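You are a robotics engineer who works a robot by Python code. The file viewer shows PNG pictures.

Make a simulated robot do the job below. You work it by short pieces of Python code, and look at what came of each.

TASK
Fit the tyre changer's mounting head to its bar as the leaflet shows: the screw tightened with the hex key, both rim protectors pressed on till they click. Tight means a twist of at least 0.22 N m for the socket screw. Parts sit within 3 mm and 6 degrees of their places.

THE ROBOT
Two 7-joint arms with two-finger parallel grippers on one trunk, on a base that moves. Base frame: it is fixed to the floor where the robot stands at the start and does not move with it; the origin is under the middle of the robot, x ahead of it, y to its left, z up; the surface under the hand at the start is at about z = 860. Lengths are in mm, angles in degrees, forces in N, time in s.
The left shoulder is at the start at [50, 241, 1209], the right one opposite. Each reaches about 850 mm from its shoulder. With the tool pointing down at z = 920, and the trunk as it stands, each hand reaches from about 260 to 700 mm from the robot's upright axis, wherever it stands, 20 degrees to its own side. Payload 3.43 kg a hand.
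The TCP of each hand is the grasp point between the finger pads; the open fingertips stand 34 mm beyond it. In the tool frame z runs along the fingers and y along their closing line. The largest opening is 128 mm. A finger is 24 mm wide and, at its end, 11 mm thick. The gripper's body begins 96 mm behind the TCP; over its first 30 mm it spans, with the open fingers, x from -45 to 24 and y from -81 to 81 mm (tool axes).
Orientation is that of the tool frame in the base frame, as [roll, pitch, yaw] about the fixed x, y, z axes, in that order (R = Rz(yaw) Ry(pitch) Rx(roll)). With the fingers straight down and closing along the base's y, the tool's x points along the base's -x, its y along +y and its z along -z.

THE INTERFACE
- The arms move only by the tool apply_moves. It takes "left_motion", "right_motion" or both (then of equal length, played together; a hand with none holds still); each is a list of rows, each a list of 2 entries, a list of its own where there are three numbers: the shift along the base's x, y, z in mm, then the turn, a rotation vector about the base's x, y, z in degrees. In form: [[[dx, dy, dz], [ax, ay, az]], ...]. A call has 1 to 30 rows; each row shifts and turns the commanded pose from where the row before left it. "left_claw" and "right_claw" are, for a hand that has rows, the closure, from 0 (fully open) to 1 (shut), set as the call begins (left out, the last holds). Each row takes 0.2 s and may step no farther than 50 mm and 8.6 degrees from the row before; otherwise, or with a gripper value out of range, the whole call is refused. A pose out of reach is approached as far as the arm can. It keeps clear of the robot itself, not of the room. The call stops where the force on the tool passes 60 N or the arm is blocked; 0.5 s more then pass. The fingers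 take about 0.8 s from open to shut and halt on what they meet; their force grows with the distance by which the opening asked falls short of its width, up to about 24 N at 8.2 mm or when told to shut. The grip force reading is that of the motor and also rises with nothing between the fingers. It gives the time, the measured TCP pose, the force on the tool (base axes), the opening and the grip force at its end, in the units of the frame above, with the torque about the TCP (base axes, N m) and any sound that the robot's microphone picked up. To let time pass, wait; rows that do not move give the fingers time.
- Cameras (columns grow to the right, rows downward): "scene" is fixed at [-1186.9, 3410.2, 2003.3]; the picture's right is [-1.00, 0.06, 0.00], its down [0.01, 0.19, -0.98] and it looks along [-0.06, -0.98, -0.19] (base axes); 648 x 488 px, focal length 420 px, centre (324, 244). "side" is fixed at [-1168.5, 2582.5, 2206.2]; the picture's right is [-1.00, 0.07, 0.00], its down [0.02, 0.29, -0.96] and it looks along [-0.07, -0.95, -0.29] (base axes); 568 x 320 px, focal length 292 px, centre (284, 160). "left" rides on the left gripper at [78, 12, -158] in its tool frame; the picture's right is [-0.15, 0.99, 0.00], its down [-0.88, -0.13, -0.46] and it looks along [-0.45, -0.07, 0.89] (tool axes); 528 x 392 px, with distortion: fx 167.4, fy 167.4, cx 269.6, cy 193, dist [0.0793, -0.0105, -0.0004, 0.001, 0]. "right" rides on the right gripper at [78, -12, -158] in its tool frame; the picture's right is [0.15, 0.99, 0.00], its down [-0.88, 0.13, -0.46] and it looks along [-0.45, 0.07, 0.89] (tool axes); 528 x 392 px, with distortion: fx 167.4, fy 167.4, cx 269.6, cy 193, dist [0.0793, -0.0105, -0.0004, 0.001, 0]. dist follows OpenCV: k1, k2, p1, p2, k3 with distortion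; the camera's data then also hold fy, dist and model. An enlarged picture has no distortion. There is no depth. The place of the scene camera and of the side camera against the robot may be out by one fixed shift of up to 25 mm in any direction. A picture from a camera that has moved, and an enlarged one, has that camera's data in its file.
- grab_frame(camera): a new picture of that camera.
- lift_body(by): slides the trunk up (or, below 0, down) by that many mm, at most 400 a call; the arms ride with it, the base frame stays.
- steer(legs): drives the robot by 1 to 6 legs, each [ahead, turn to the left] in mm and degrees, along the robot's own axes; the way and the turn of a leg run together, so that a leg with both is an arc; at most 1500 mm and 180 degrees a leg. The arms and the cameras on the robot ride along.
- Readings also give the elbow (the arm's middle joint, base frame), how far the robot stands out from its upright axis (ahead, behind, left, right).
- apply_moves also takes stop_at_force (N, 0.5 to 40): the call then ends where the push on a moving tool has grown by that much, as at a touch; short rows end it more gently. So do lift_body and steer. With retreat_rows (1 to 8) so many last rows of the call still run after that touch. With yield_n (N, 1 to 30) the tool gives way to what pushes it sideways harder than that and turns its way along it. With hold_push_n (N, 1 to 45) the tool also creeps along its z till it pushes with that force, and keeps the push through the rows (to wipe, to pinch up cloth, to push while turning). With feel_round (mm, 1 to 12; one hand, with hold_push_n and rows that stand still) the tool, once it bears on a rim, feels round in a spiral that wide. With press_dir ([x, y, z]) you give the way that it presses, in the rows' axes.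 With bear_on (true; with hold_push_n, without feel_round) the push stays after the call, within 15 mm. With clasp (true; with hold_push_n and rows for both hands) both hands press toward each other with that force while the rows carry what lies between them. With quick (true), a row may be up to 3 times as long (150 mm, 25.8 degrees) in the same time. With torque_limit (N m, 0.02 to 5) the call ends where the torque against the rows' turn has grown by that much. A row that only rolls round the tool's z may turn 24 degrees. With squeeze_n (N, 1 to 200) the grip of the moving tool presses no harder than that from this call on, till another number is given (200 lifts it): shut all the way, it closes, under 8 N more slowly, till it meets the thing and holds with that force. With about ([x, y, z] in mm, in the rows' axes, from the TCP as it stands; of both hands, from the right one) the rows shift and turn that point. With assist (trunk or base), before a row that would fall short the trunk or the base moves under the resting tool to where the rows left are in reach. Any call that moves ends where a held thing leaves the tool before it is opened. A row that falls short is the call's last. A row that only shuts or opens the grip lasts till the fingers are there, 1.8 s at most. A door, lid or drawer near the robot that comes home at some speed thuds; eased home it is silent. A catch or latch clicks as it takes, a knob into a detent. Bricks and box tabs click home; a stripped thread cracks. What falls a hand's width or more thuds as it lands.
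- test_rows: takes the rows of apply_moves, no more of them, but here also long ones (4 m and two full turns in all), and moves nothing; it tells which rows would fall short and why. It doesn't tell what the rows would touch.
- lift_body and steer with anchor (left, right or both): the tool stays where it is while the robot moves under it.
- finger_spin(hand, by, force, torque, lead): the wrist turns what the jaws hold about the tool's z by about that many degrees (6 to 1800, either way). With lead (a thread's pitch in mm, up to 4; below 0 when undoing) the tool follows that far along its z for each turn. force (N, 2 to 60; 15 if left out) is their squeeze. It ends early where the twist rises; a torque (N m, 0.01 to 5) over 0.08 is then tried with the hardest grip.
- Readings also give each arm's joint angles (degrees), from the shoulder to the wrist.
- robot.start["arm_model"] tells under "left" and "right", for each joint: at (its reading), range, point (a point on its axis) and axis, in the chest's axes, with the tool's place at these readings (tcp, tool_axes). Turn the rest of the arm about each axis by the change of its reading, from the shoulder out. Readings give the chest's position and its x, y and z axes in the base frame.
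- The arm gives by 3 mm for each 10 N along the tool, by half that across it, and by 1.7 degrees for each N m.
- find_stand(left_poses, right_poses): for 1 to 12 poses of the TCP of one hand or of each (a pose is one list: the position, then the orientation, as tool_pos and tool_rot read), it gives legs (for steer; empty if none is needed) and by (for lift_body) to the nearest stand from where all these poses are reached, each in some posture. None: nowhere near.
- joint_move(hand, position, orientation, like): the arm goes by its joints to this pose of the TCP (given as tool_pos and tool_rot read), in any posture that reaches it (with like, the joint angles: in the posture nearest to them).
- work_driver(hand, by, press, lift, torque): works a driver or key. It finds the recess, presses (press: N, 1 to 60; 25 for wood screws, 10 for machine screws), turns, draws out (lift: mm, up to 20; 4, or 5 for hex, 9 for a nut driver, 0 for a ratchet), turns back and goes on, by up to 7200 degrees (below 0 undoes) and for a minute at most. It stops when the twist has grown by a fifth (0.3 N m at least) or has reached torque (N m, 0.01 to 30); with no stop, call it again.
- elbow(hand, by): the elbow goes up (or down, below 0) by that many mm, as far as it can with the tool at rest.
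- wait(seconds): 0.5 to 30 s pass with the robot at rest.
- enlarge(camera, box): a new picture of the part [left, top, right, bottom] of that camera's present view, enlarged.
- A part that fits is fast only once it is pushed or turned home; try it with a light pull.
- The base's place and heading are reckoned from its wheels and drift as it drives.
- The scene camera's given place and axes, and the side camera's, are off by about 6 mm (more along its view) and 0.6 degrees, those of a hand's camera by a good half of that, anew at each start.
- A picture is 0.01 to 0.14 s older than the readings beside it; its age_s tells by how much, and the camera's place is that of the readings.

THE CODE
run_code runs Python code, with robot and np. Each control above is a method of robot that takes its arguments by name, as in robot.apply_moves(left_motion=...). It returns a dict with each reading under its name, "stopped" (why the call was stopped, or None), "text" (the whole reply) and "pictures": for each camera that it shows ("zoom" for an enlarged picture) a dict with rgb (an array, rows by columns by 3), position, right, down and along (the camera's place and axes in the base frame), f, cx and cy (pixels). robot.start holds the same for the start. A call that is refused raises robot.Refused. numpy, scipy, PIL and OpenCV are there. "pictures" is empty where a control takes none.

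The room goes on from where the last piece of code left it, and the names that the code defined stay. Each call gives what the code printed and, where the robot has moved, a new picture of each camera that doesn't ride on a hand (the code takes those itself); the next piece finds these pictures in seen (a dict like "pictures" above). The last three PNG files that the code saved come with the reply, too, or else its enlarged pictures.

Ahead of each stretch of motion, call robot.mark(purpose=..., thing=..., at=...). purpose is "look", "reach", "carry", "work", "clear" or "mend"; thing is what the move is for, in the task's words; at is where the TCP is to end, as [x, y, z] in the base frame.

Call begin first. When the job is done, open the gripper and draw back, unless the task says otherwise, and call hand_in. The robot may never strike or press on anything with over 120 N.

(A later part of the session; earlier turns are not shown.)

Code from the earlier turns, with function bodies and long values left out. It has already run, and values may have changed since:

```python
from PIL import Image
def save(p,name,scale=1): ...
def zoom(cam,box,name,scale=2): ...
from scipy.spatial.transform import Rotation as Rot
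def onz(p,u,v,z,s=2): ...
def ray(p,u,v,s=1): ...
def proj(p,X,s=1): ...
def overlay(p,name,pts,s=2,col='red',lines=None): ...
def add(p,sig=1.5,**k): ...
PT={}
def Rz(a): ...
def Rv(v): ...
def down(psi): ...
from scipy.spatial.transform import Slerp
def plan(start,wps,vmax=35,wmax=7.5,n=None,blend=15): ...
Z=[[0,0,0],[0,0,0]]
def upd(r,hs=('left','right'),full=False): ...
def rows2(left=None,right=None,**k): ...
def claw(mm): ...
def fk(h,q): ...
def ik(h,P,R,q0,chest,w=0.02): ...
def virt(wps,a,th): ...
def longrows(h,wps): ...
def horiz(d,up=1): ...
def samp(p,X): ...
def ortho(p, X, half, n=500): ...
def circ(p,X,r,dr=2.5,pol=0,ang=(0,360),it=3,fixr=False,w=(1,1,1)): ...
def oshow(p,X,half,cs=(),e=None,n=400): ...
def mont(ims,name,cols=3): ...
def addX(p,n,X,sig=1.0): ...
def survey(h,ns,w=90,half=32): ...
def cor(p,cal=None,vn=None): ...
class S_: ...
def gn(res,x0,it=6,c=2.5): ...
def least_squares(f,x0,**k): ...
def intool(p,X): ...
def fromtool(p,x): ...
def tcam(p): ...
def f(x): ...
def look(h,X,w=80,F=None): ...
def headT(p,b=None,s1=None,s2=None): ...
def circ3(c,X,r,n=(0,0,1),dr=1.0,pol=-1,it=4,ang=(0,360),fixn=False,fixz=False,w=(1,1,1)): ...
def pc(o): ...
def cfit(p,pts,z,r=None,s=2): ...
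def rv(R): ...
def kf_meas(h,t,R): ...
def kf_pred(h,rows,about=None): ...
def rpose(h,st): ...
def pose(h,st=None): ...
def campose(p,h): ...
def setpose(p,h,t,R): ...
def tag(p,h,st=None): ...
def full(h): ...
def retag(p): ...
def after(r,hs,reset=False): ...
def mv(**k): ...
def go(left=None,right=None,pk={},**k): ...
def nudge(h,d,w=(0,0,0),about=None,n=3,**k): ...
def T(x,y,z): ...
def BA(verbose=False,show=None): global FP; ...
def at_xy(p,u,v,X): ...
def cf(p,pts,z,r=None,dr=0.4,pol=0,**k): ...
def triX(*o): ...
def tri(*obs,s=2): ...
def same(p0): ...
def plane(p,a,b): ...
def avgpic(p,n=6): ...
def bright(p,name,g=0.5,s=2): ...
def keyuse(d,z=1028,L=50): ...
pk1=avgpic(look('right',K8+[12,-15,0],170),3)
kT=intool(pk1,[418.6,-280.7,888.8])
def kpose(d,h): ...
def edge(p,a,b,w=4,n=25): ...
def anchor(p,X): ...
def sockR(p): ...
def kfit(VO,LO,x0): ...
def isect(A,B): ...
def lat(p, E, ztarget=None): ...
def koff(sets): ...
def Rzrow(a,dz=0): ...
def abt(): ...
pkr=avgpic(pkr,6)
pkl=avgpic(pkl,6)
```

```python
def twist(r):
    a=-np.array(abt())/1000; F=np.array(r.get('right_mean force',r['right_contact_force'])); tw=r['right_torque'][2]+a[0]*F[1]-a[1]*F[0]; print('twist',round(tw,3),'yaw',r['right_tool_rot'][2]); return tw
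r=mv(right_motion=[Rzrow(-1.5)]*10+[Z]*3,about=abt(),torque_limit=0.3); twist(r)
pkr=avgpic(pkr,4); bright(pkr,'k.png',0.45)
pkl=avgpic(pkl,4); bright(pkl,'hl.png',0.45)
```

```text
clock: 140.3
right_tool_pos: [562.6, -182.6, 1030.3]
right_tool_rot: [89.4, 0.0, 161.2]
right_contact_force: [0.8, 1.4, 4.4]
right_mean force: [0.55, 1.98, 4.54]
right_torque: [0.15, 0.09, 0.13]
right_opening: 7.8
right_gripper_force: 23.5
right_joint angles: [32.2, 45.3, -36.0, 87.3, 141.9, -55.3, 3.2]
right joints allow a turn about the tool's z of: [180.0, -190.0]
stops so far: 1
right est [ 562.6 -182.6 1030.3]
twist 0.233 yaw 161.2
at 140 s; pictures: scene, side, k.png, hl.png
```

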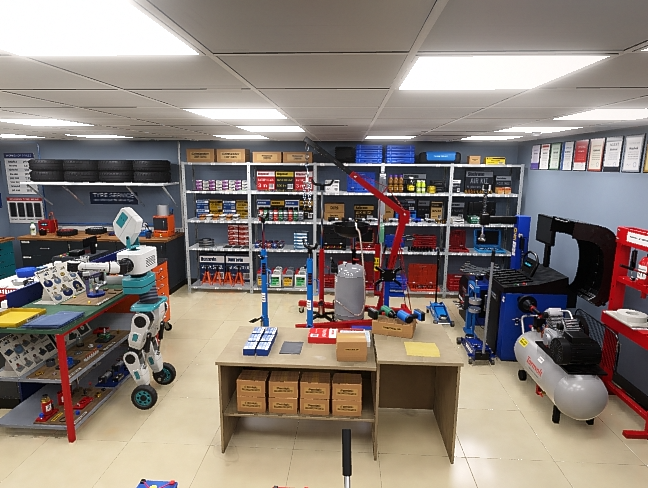

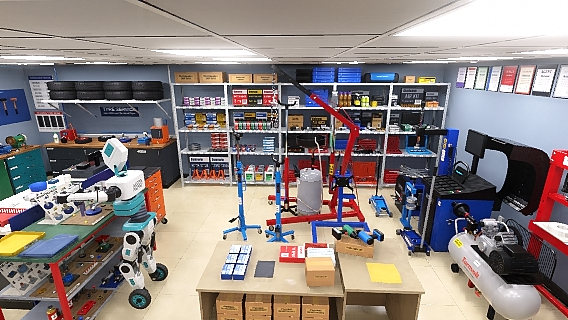

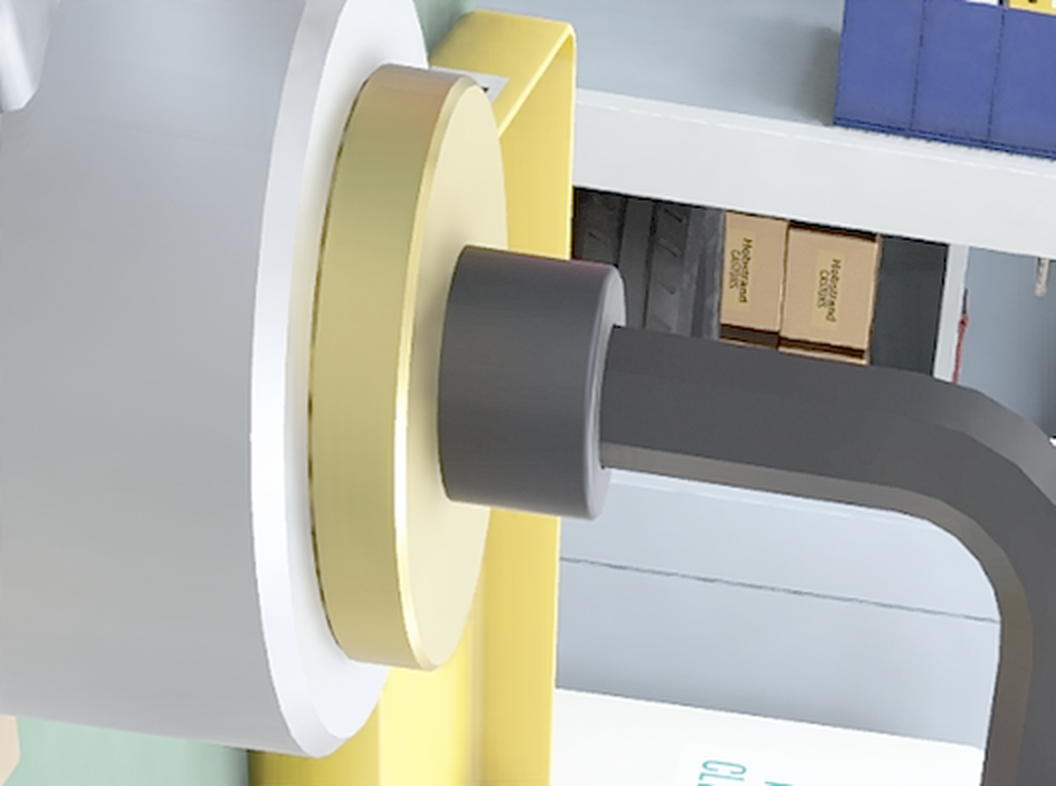

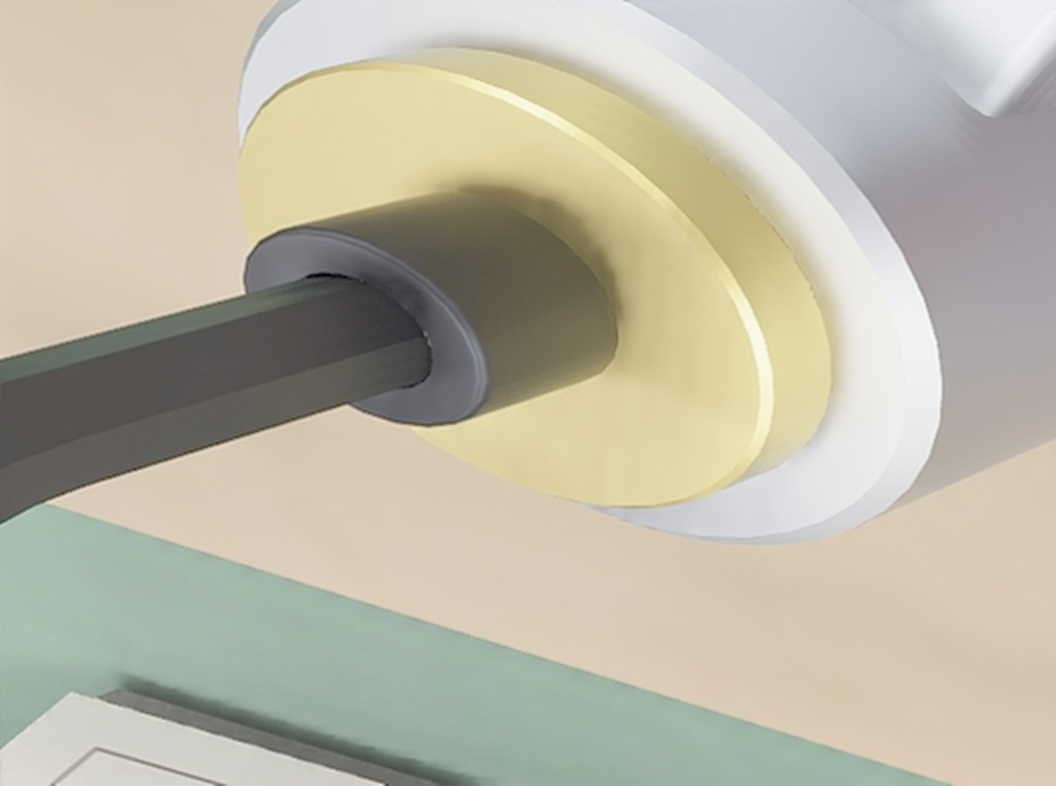

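```python
r=mv(right_motion=[Rzrow(-1.5)]*6+[Z]*4,about=abt(),torque_limit=0.2); twist(r); print(r['right_elbow'])
pkr=avgpic(pkr,4); bright(pkr,'k.png',0.45)
pkl=avgpic(pkl,4); bright(pkl,'hl.png',0.45); save(full('left'),'f.png',2)
```

```text
clock: 142.4
right_tool_pos: [556.4, -187.1, 1030.9]
right_tool_rot: [89.3, -0.2, 152.0]
right_contact_force: [2.8, 4.0, 3.6]
right_mean force: [3.33, 3.64, 4.41]
right_torque: [0.14, 0.0, -0.01]
right_opening: 7.8
right_gripper_force: 23.9
right_joint angles: [24.2, 49.3, -32.7, 97.8, 141.4, -41.7, 3.9]
right joints allow a turn about the tool's z of: [180.0, -190.0]
stops so far: 1
right est [ 556.4 -187.1 1030.9]
twist 0.266 yaw 152.0
[158.5, -485.0, 1023.5]
at 142 s; pictures: scene, side, k.png, hl.png, f.png
```

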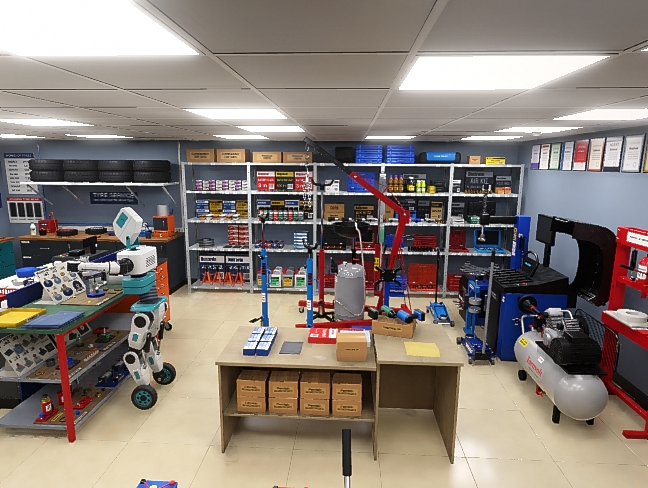

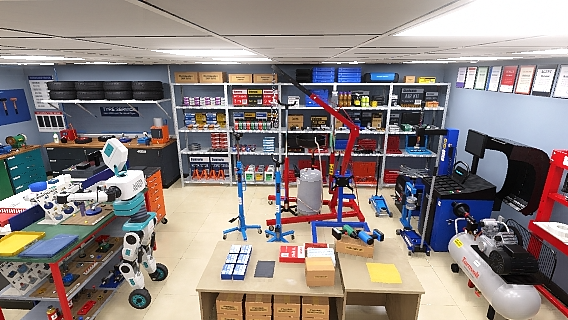

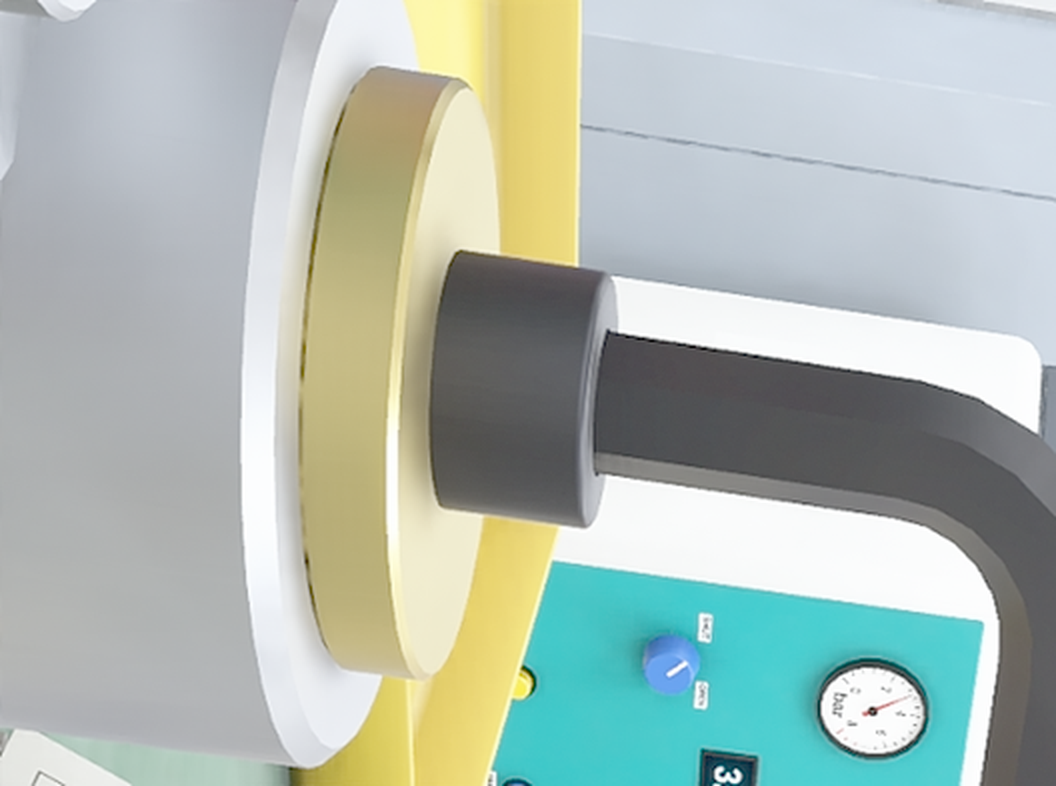

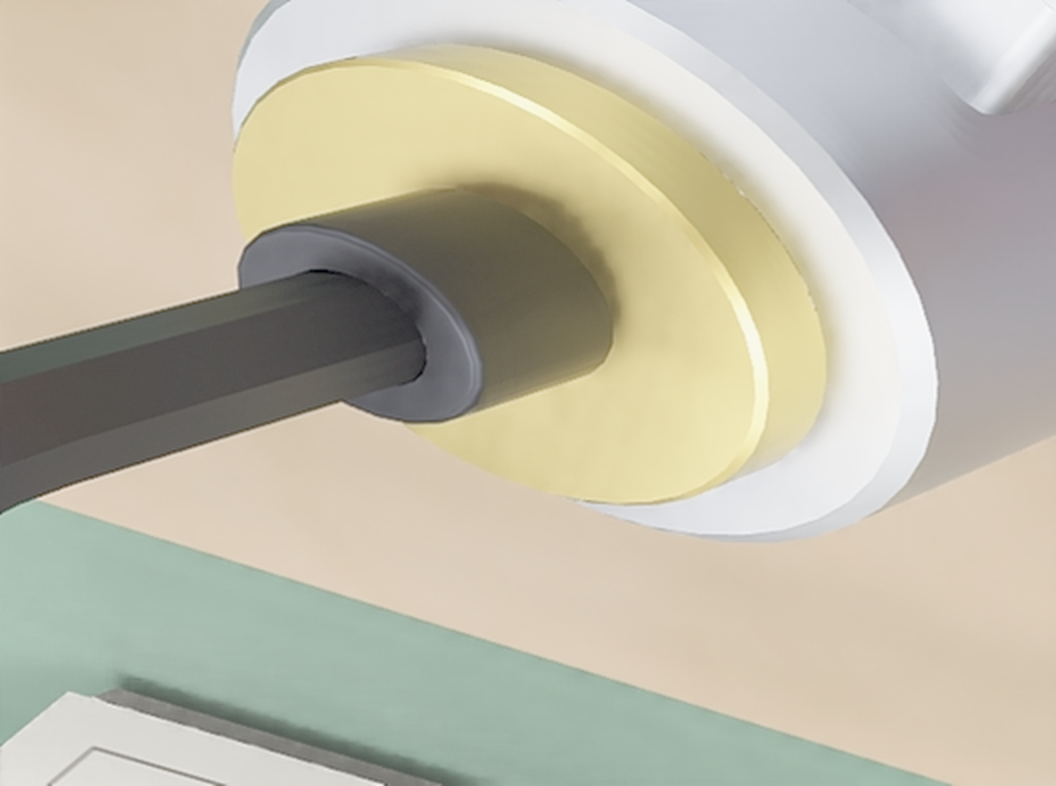

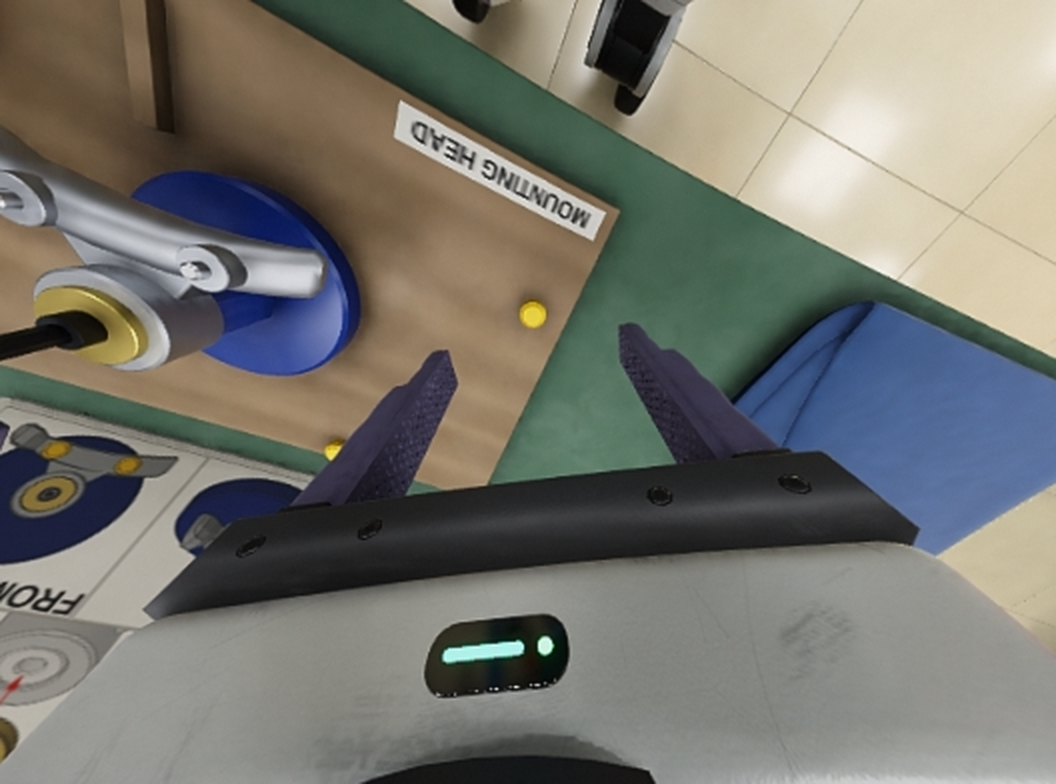

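```python
r=mv(right_motion=[Rzrow(-1.5)]*5+[Z]*5,about=abt(),torque_limit=0.2); twist(r); print(r['right_elbow'])
pkr=avgpic(pkr,4); bright(pkr,'k.png',0.45)
pkl=avgpic(pkl,4); bright(pkl,'hl.png',0.45); pk3=avgpic(pk1,3); bright(pk3,'f.png',0.6)
```

```text
clock: 144.5
right_tool_pos: [550.6, -191.6, 1029.7]
right_tool_rot: [89.2, -0.1, 144.7]
right_contact_force: [5.6, 6.8, 3.8]
right_mean force: [5.22, 7.29, 4.76]
right_torque: [0.17, 0.13, -0.06]
right_opening: 7.8
right_gripper_force: 24.0
right_joint angles: [18.5, 52.8, -31.5, 105.7, 142.2, -29.6, 2.9]
right joints allow a turn about the tool's z of: [180.0, -200.0]
stops so far: 1
right est [ 550.6 -191.6 1029.7]
twist 0.403 yaw 144.7
[133.6, -497.6, 1029.3]
at 145 s; pictures: scene, side, k.png, hl.png, f.png
```

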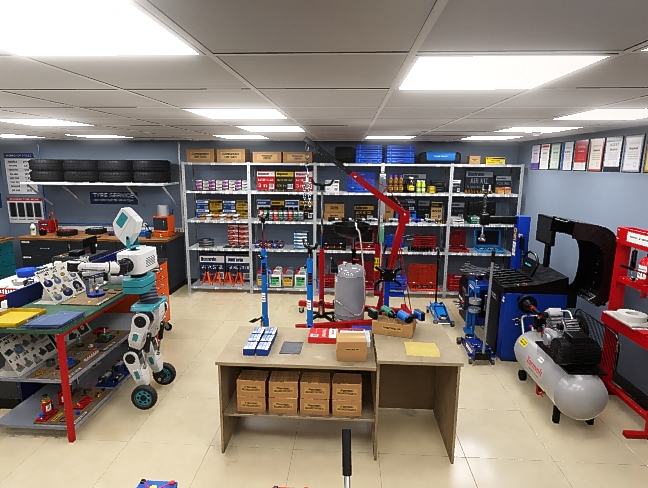

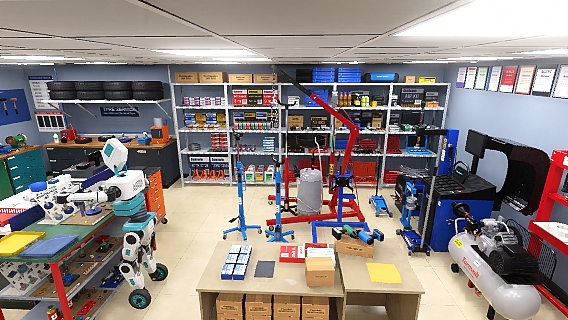

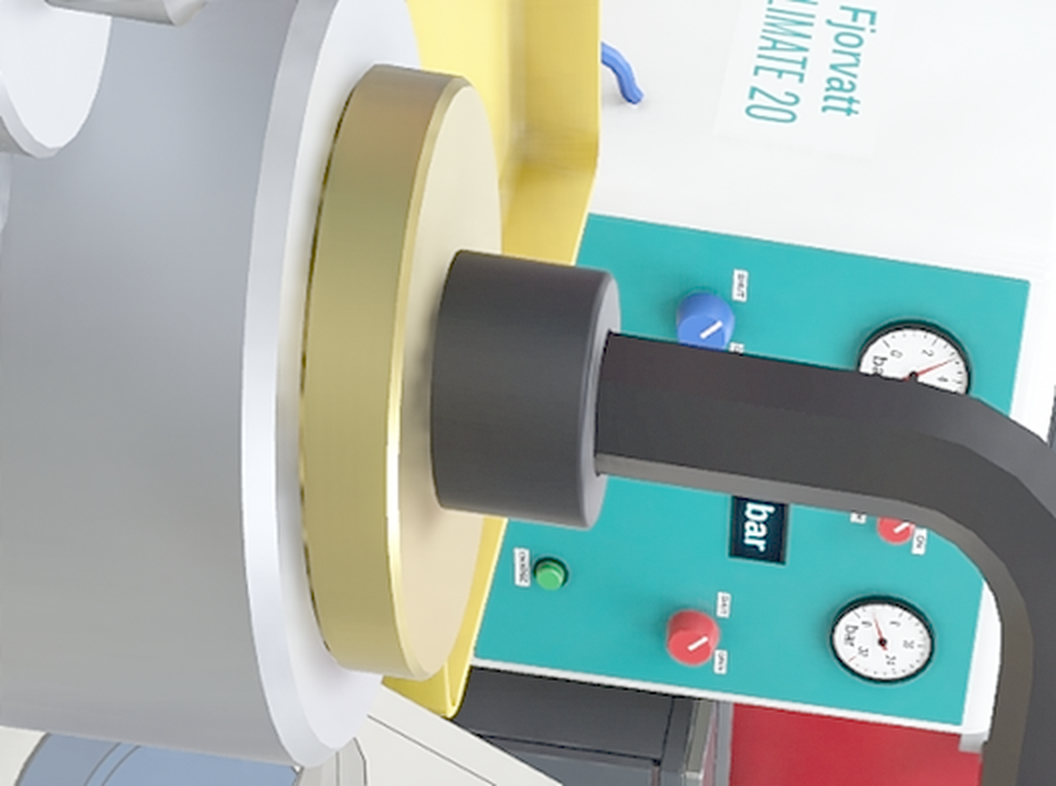

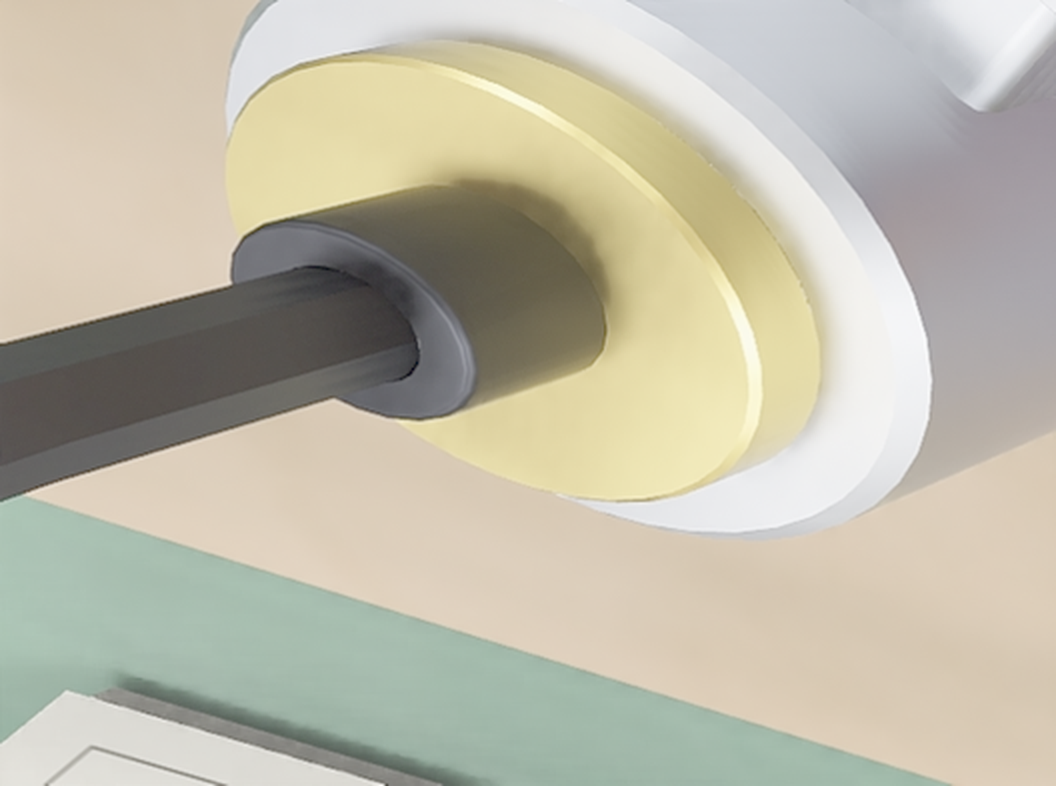

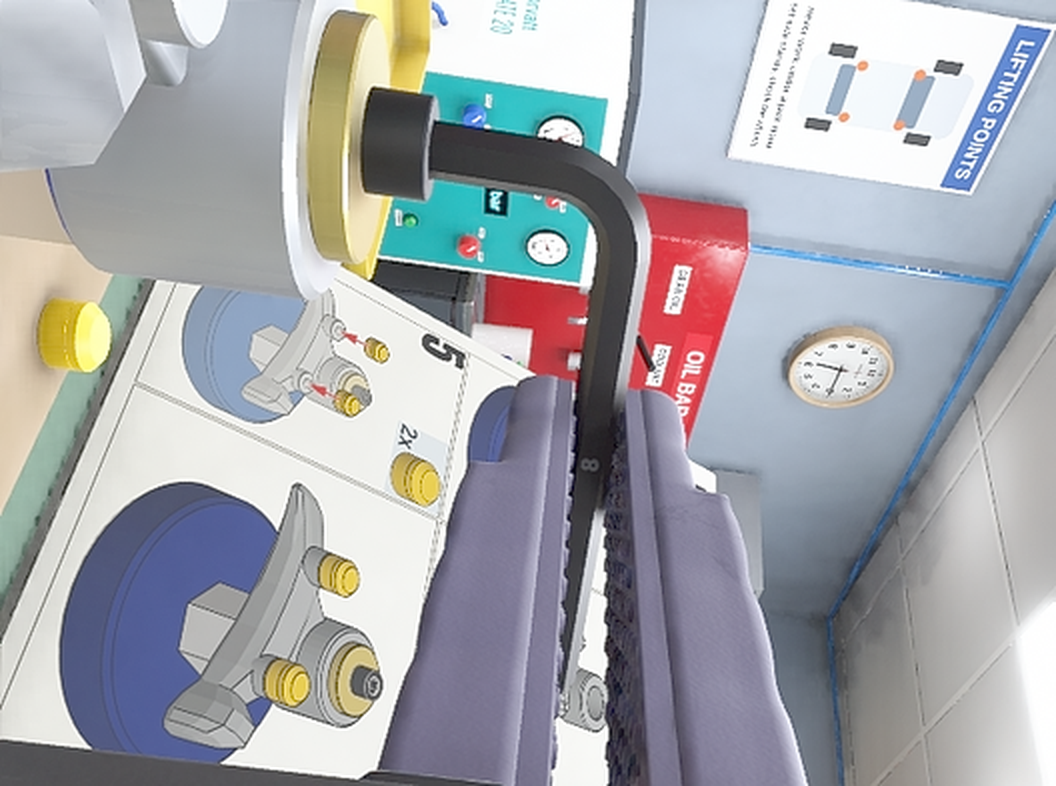

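```python
robot.mark(purpose='clear',thing='hex key',at=[552,-189,1055])
r=mv(right_motion=[T(0.8,1.1,0.3),T(0.8,1.1,0.4),Z,Z,Z]); twist(r)
```

```text
clock: 145.6
right_tool_pos: [550.7, -191.5, 1029.7]
right_tool_rot: [89.4, 0.0, 144.7]
right_contact_force: [1.2, 4.0, 2.6]
right_mean force: [1.58, 3.33, 3.0]
right_torque: [0.17, 0.06, 0.0]
right_opening: 7.8
right_gripper_force: 24.2
right_joint angles: [18.8, 52.8, -31.8, 105.7, 142.0, -29.7, 3.2]
right joints allow a turn about the tool's z of: [180.0, -200.0]
stops so far: 1
right est [ 551.89 -190.01 1030.8 ]
twist 0.172 yaw 144.7
at 146 s; pictures: scene, side
```

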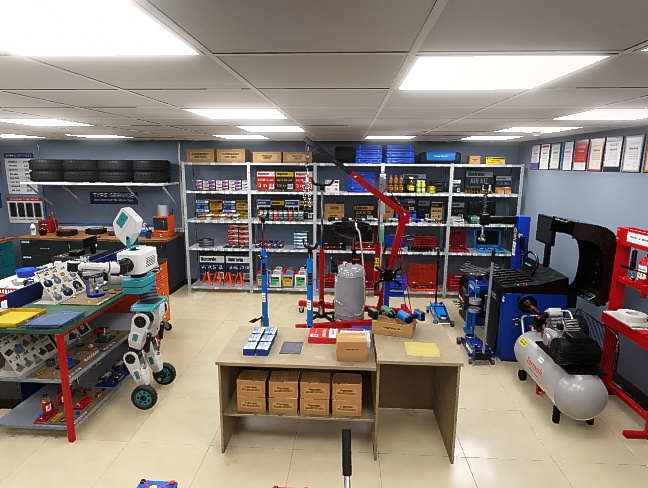

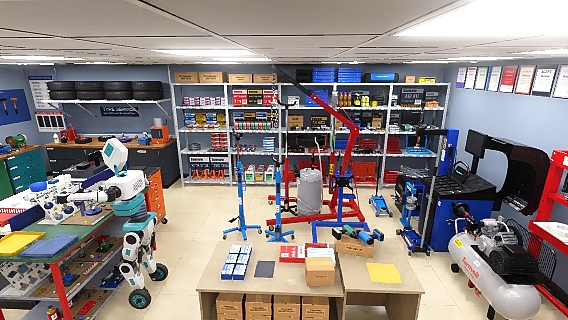

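```python
r=mv(right_motion=[T(0.7,1.7,0.8),T(0,0,1.5),T(0,0,2.5),T(0,0,3.5),T(0,0,5),T(0,0,5),T(0,0,5)],stop_at_force=14); twist(r)
pkl=avgpic(pkl,8); bright(pkl,'hl.png',0.45); pk3=avgpic(pk1,4)
c0,c1=tcam(pk1),tcam(pk3)
mont([Image.fromarray((255*(np.asarray(ortho(c,np.array([0,-10,19.]),62,800))/255.)**0.5).astype(np.uint8)) for c in (c0,c1)],'m.png')
z=zoom('scene',[75,268,120,302],'z1.png')
```

```text
clock: 147.5
right_tool_pos: [552.8, -190.0, 1051.8]
right_tool_rot: [89.6, 0.1, 144.5]
right_contact_force: [-0.3, 0.4, -0.3]
right_torque: [0.0, 0.01, 0.01]
right_opening: 7.8
right_gripper_force: 24.4
right_joint angles: [21.7, 55.0, -32.9, 108.0, 140.7, -27.7, 7.5]
right joints allow a turn about the tool's z of: [180.0, -200.0]
stops so far: 1
right est [ 552.64 -188.77 1053.48]
twist 0.007 yaw 144.5
14.35 times; it has an f, cx and cy of its own
at 148 s; pictures: scene, side, hl.png, m.png, z1.png
```

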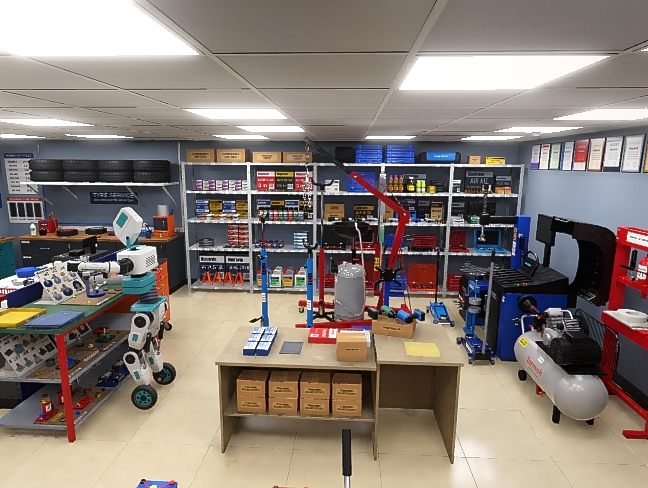

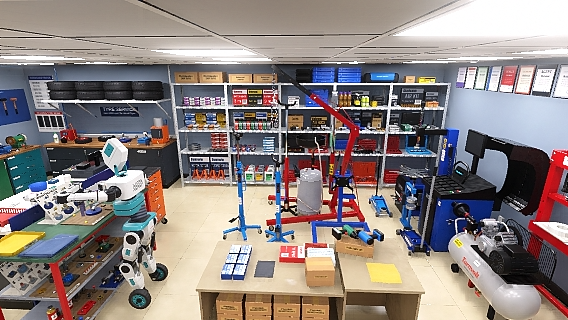

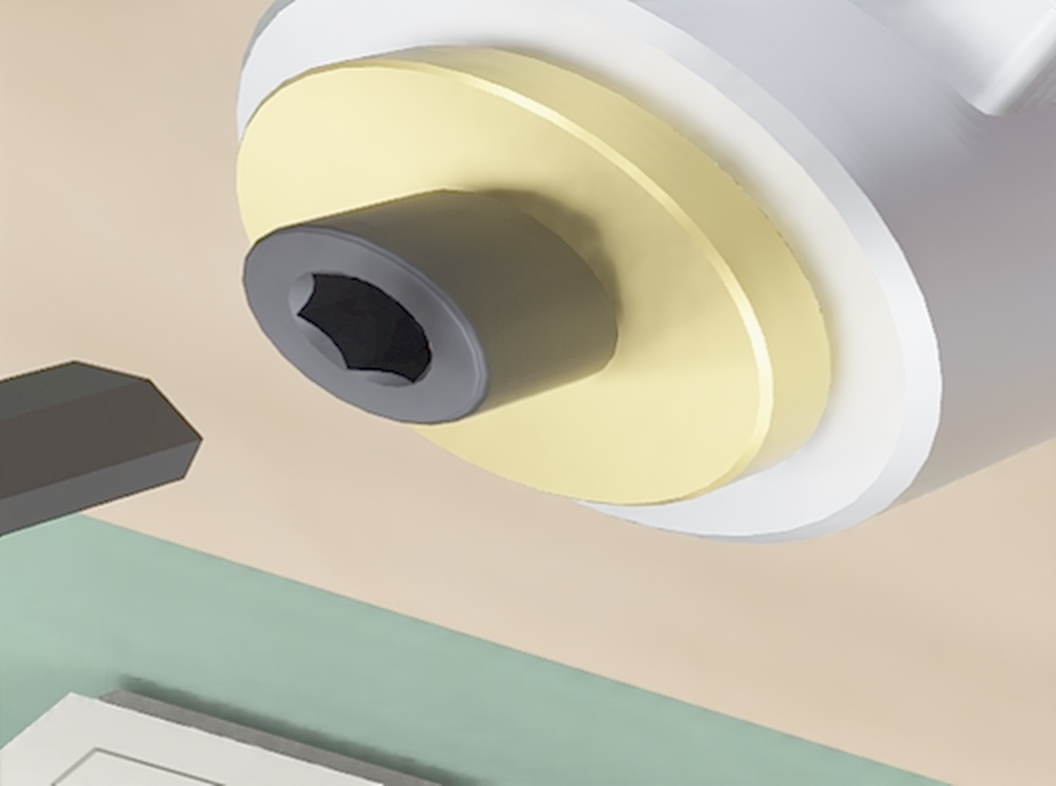

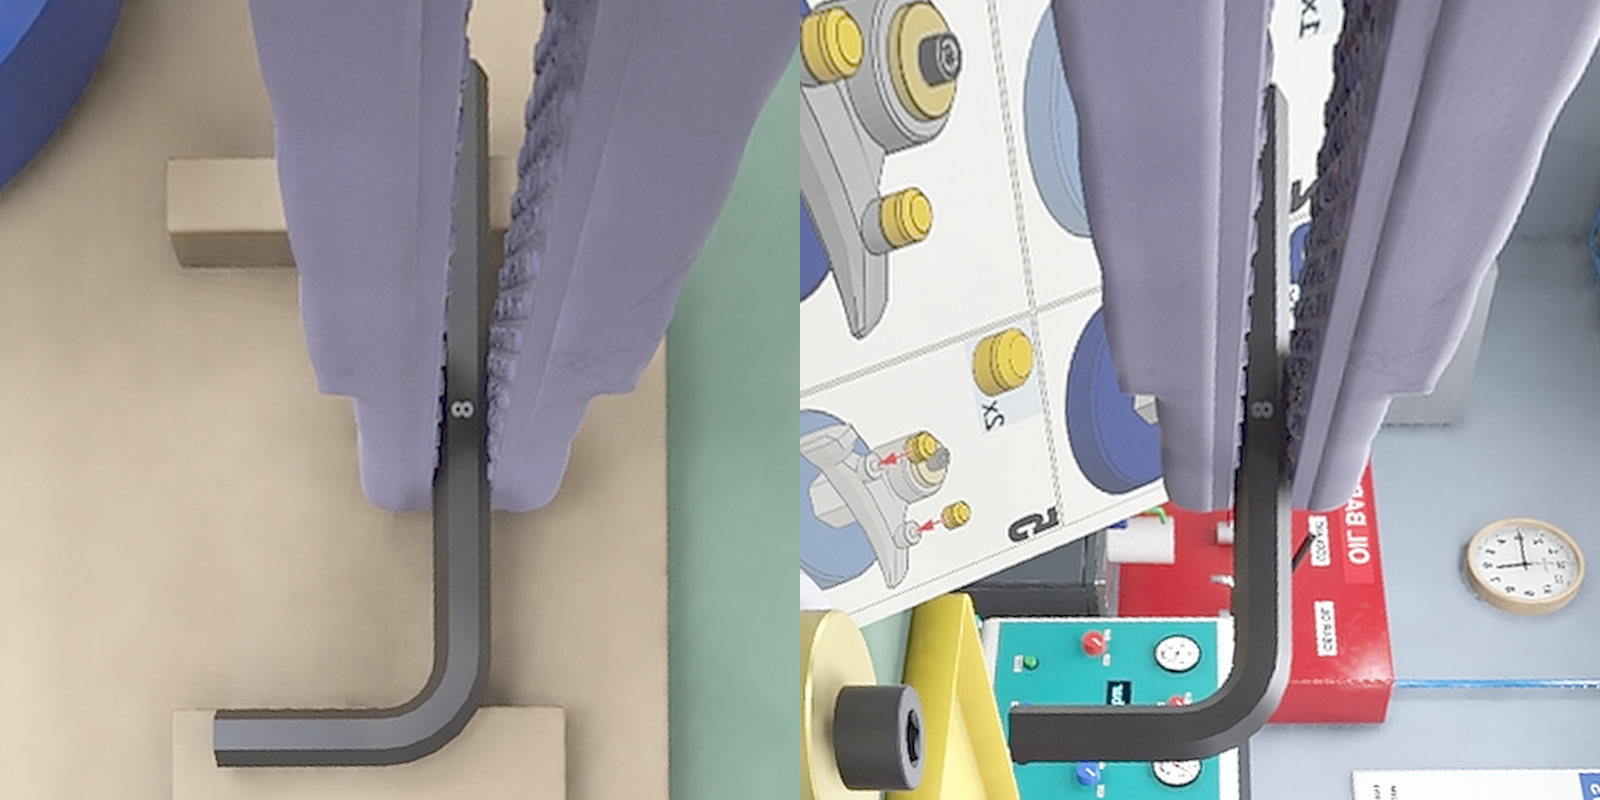

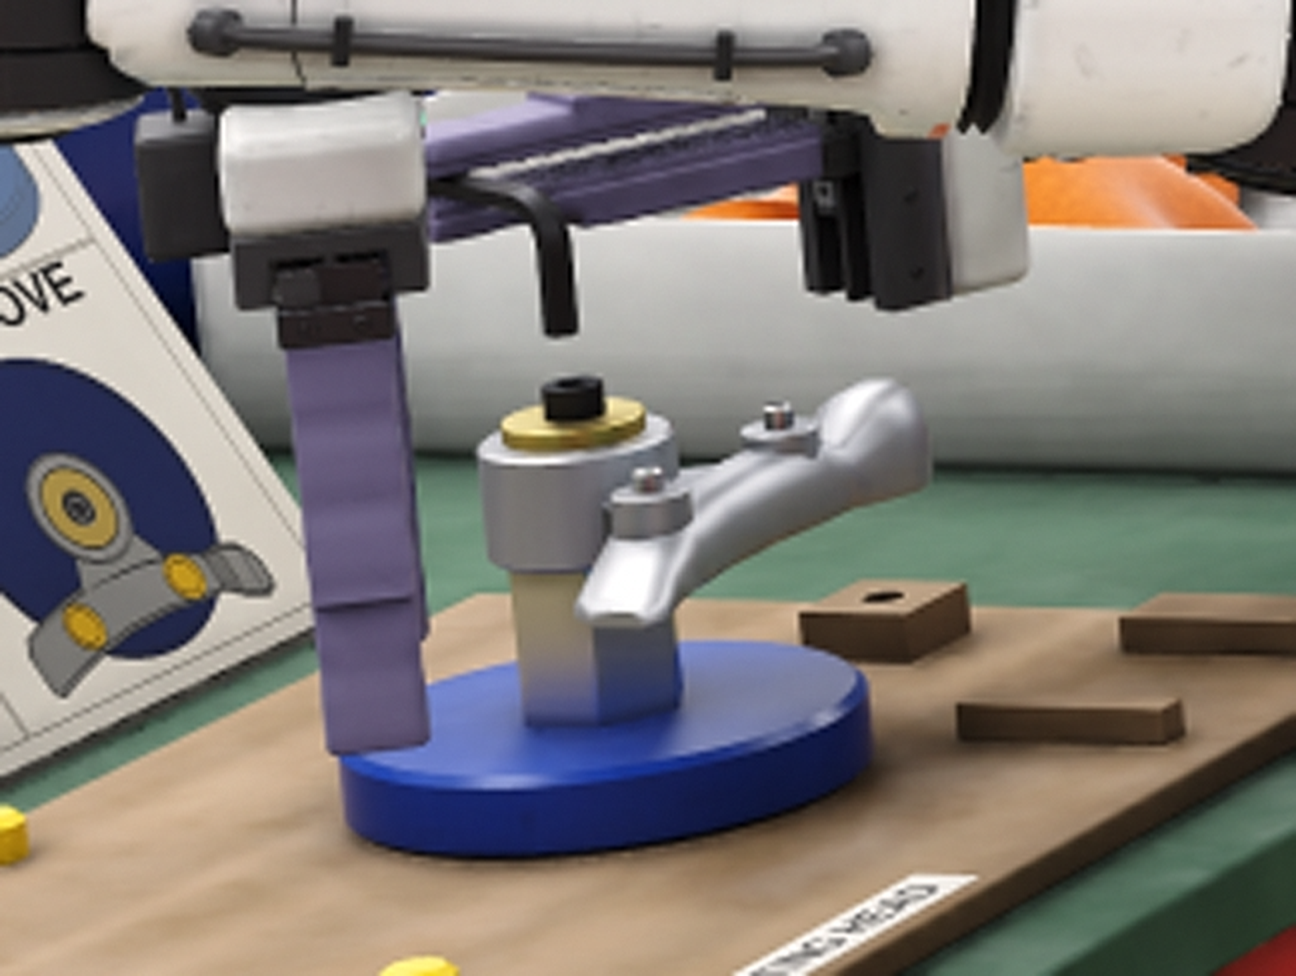

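```python
Rk=down(82.9)@Rv([0,-4.3,0]); Pk=np.array([385.2,-227,888.6])-Rk@[0,0,23]; print(Pk)
t,R=pose('right'); sl=Slerp([0,1],Rot.from_matrix([R,Rk]))
wk=[((475,-205,1095),sl(0.45).as_matrix()),(Pk+[10,0,150],sl(0.88).as_matrix()),(Pk+[0,0,70],Rk),(Pk+[0,0,9],Rk)]
PN=PT['pnear']
a=rows2(right=wk,left=[((PN[0],PN[1],928),down(25))],vmax=30,wmax=7.8,blend=12); print(len(a['right_motion']))
P,Q=t.copy(),R.copy()
for d,w_ in a['right_motion']:
    P=P+d; Q=Rv(w_)@Q
    print(P.round(),'tip',(P+Q@kT).round(),'end',(P+Q@[-55,0,27]).round(),'body',min([P+Q@[x,y,-96] for x in(-45,24) for y in (-81,81)],key=lambda v:v[2]).round(),'cam',(P+Q@[78,-12,-158]).round())
print(robot.test_rows(**a)['text'])
```

```text
[ 384.98684793 -228.71128706  911.53525807]
22
[ 550. -190. 1055.] tip [ 520. -143. 1014.] end [ 610. -198. 1056.] body [ 478. -258.  974.] cam [ 397. -278. 1042.]
[ 543. -191. 1059.] tip [ 512. -149. 1014.] end [ 604. -195. 1062.] body [ 478. -268.  980.] cam [ 396. -289. 1047.]
[ 533. -193. 1064.] tip [ 501. -158. 1015.] end [ 594. -192. 1071.] body [ 478. -283.  991.] cam [ 396. -304. 1055.]
[ 523. -195. 1069.] tip [ 491. -167. 1015.] end [ 583. -188. 1078.] body [ 480. -296. 1003.] cam [ 396. -318. 1066.]
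[ 513. -197. 1075.] tip [ 481. -178. 1017.] end [ 572. -184. 1085.] body [ 482. -307. 1016.] cam [ 397. -331. 1078.]
[ 503. -199. 1080.] tip [ 473. -188. 1020.] end [ 560. -180. 1092.] body [ 484. -316. 1031.] cam [ 399. -342. 1091.]
[ 493. -201. 1085.] tip [ 465. -198. 1023.] end [ 547. -176. 1098.] body [ 487. -323. 1047.] cam [ 401. -351. 1106.]
[ 483. -203. 1091.] tip [ 458. -208. 1027.] end [ 534. -172. 1103.] body [ 489. -328. 1064.] cam [ 403. -358. 1121.]
[ 473. -206. 1093.] tip [ 451. -219. 1030.] end [ 521. -169. 1104.] body [ 491. -332. 1079.] cam [ 405. -363. 1135.]
[ 462. -209. 1090.] tip [ 445. -230. 1027.] end [ 506. -167. 1099.] body [ 491. -333. 1088.] cam [ 406. -367. 1144.]
[ 451. -212. 1085.] tip [ 439. -240. 1024.] end [ 491. -166. 1092.] body [ 491. -333. 1097.] cam [ 406. -369. 1152.]
[ 441. -215. 1081.] tip [ 434. -249. 1022.] end [ 476. -165. 1085.] body [ 490. -331. 1106.] cam [ 405. -369. 1160.]
[ 430. -218. 1076.] tip [ 429. -258. 1021.] end [ 461. -165. 1077.] body [ 487. -326. 1114.] cam [ 404. -367. 1168.]
[ 419. -222. 1072.] tip [ 425. -266. 1020.] end [ 445. -166. 1069.] body [ 483. -320. 1122.] cam [ 401. -363. 1177.]
[ 409. -225. 1067.] tip [ 420. -273. 1021.] end [ 430. -168. 1060.] body [ 478. -312. 1129.] cam [ 397. -357. 1184.]
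[ 398. -228. 1061.] tip [ 416. -279. 1020.] end [ 415. -170. 1050.] body [ 472. -303. 1134.] cam [ 392. -349. 1190.]
[ 392. -229. 1040.] tip [ 415. -282. 1003.] end [ 406. -171. 1024.] body [ 468. -292. 1121.] cam [ 390. -340. 1177.]
[ 389. -229. 1010.] tip [ 417. -283.  978.] end [ 399. -171.  991.] body [ 465. -281. 1098.] cam [ 388. -329. 1155.]
[ 386. -229.  980.] tip [ 418. -283.  953.] end [ 393. -172.  958.] body [ 301. -250. 1074.] cam [ 386. -319. 1132.]
[ 385. -229.  950.] tip [ 417. -283.  924.] end [ 392. -172.  928.] body [ 301. -250. 1044.] cam [ 386. -319. 1102.]
[ 385. -229.  930.] tip [ 417. -283.  903.] end [ 392. -172.  907.] body [ 301. -250. 1023.] cam [ 386. -319. 1081.]
[ 385. -229.  921.] tip [ 417. -283.  894.] end [ 392. -172.  898.] body [ 301. -250. 1014.] cam [ 386. -319. 1072.]
every row is in reach
at 148 s; pictures: scene, side
```

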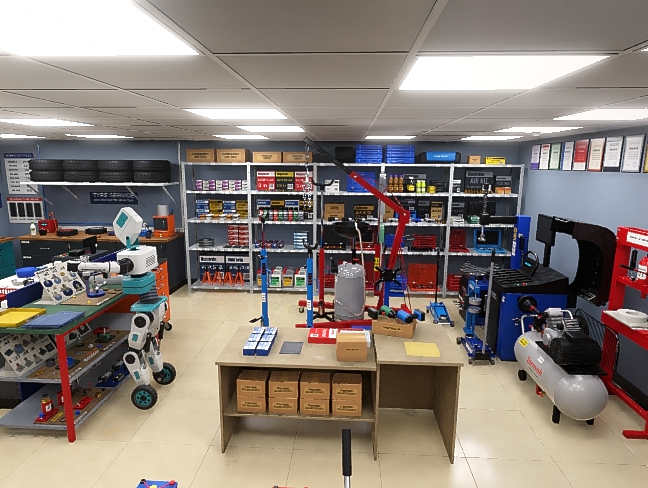

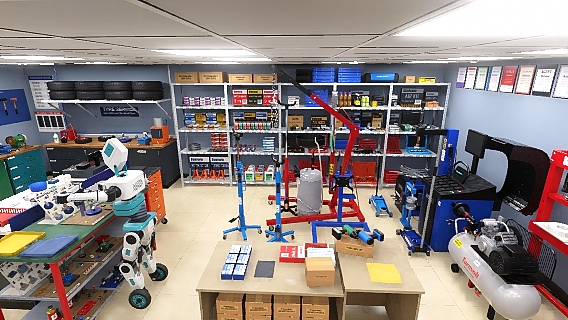

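```python
robot.mark(purpose='carry',thing='hex key',at=Pk.round(1).tolist())
r=mv(**a,left_claw=claw(36))
pk4=avgpic(pk1,2); bright(pk4,'k.png',0.7)
pn=look('left',PN,70); X,r_,m,e=circ(pn,PN,7.55,dr=1.5,pol=0); print(X,r_,m,intool(pn,X)); save(pn,'h.png',2)
z=zoom('scene',[92,282,118,301],'z1.png')
```

```text
clock: 152.4
left_tool_pos: [483.3, 62.8, 928.8]
left_tool_rot: [-179.8, 0.2, -155.0]
left_contact_force: [-0.3, -0.1, -0.5]
left_torque: [0.06, -0.01, 0.04]
left_opening: 35.8
left_gripper_force: 0.1
left_joint angles: [92.0, 33.1, -100.5, 109.3, 88.4, -80.4, 107.5]
right_tool_pos: [386.0, -230.9, 921.0]
right_tool_rot: [180.0, 4.5, -97.3]
right_contact_force: [-0.8, 0.2, 0.2]
right_torque: [0.02, 0.04, -0.01]
right_opening: 7.8
right_gripper_force: 24.2
right_joint angles: [56.5, 52.9, -63.5, 128.0, 75.2, -96.6, -19.8]
left joints allow a turn about the tool's z of: [280.0, -60.0]
right joints allow a turn about the tool's z of: [200.0, -150.0]
stops so far: 1
left est [482.69  62.69 928.25]
right est [ 385.72 -230.3   920.87]
[482.05525865  63.58708689 883.28671254] 7.58532468399918 0.019111737030563347 [ 0.29419483  1.34928941 44.92870867]
16.00 times; it has an f, cx and cy of its own
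at 152 s; pictures: scene, side, k.png, h.png, z1.png
```

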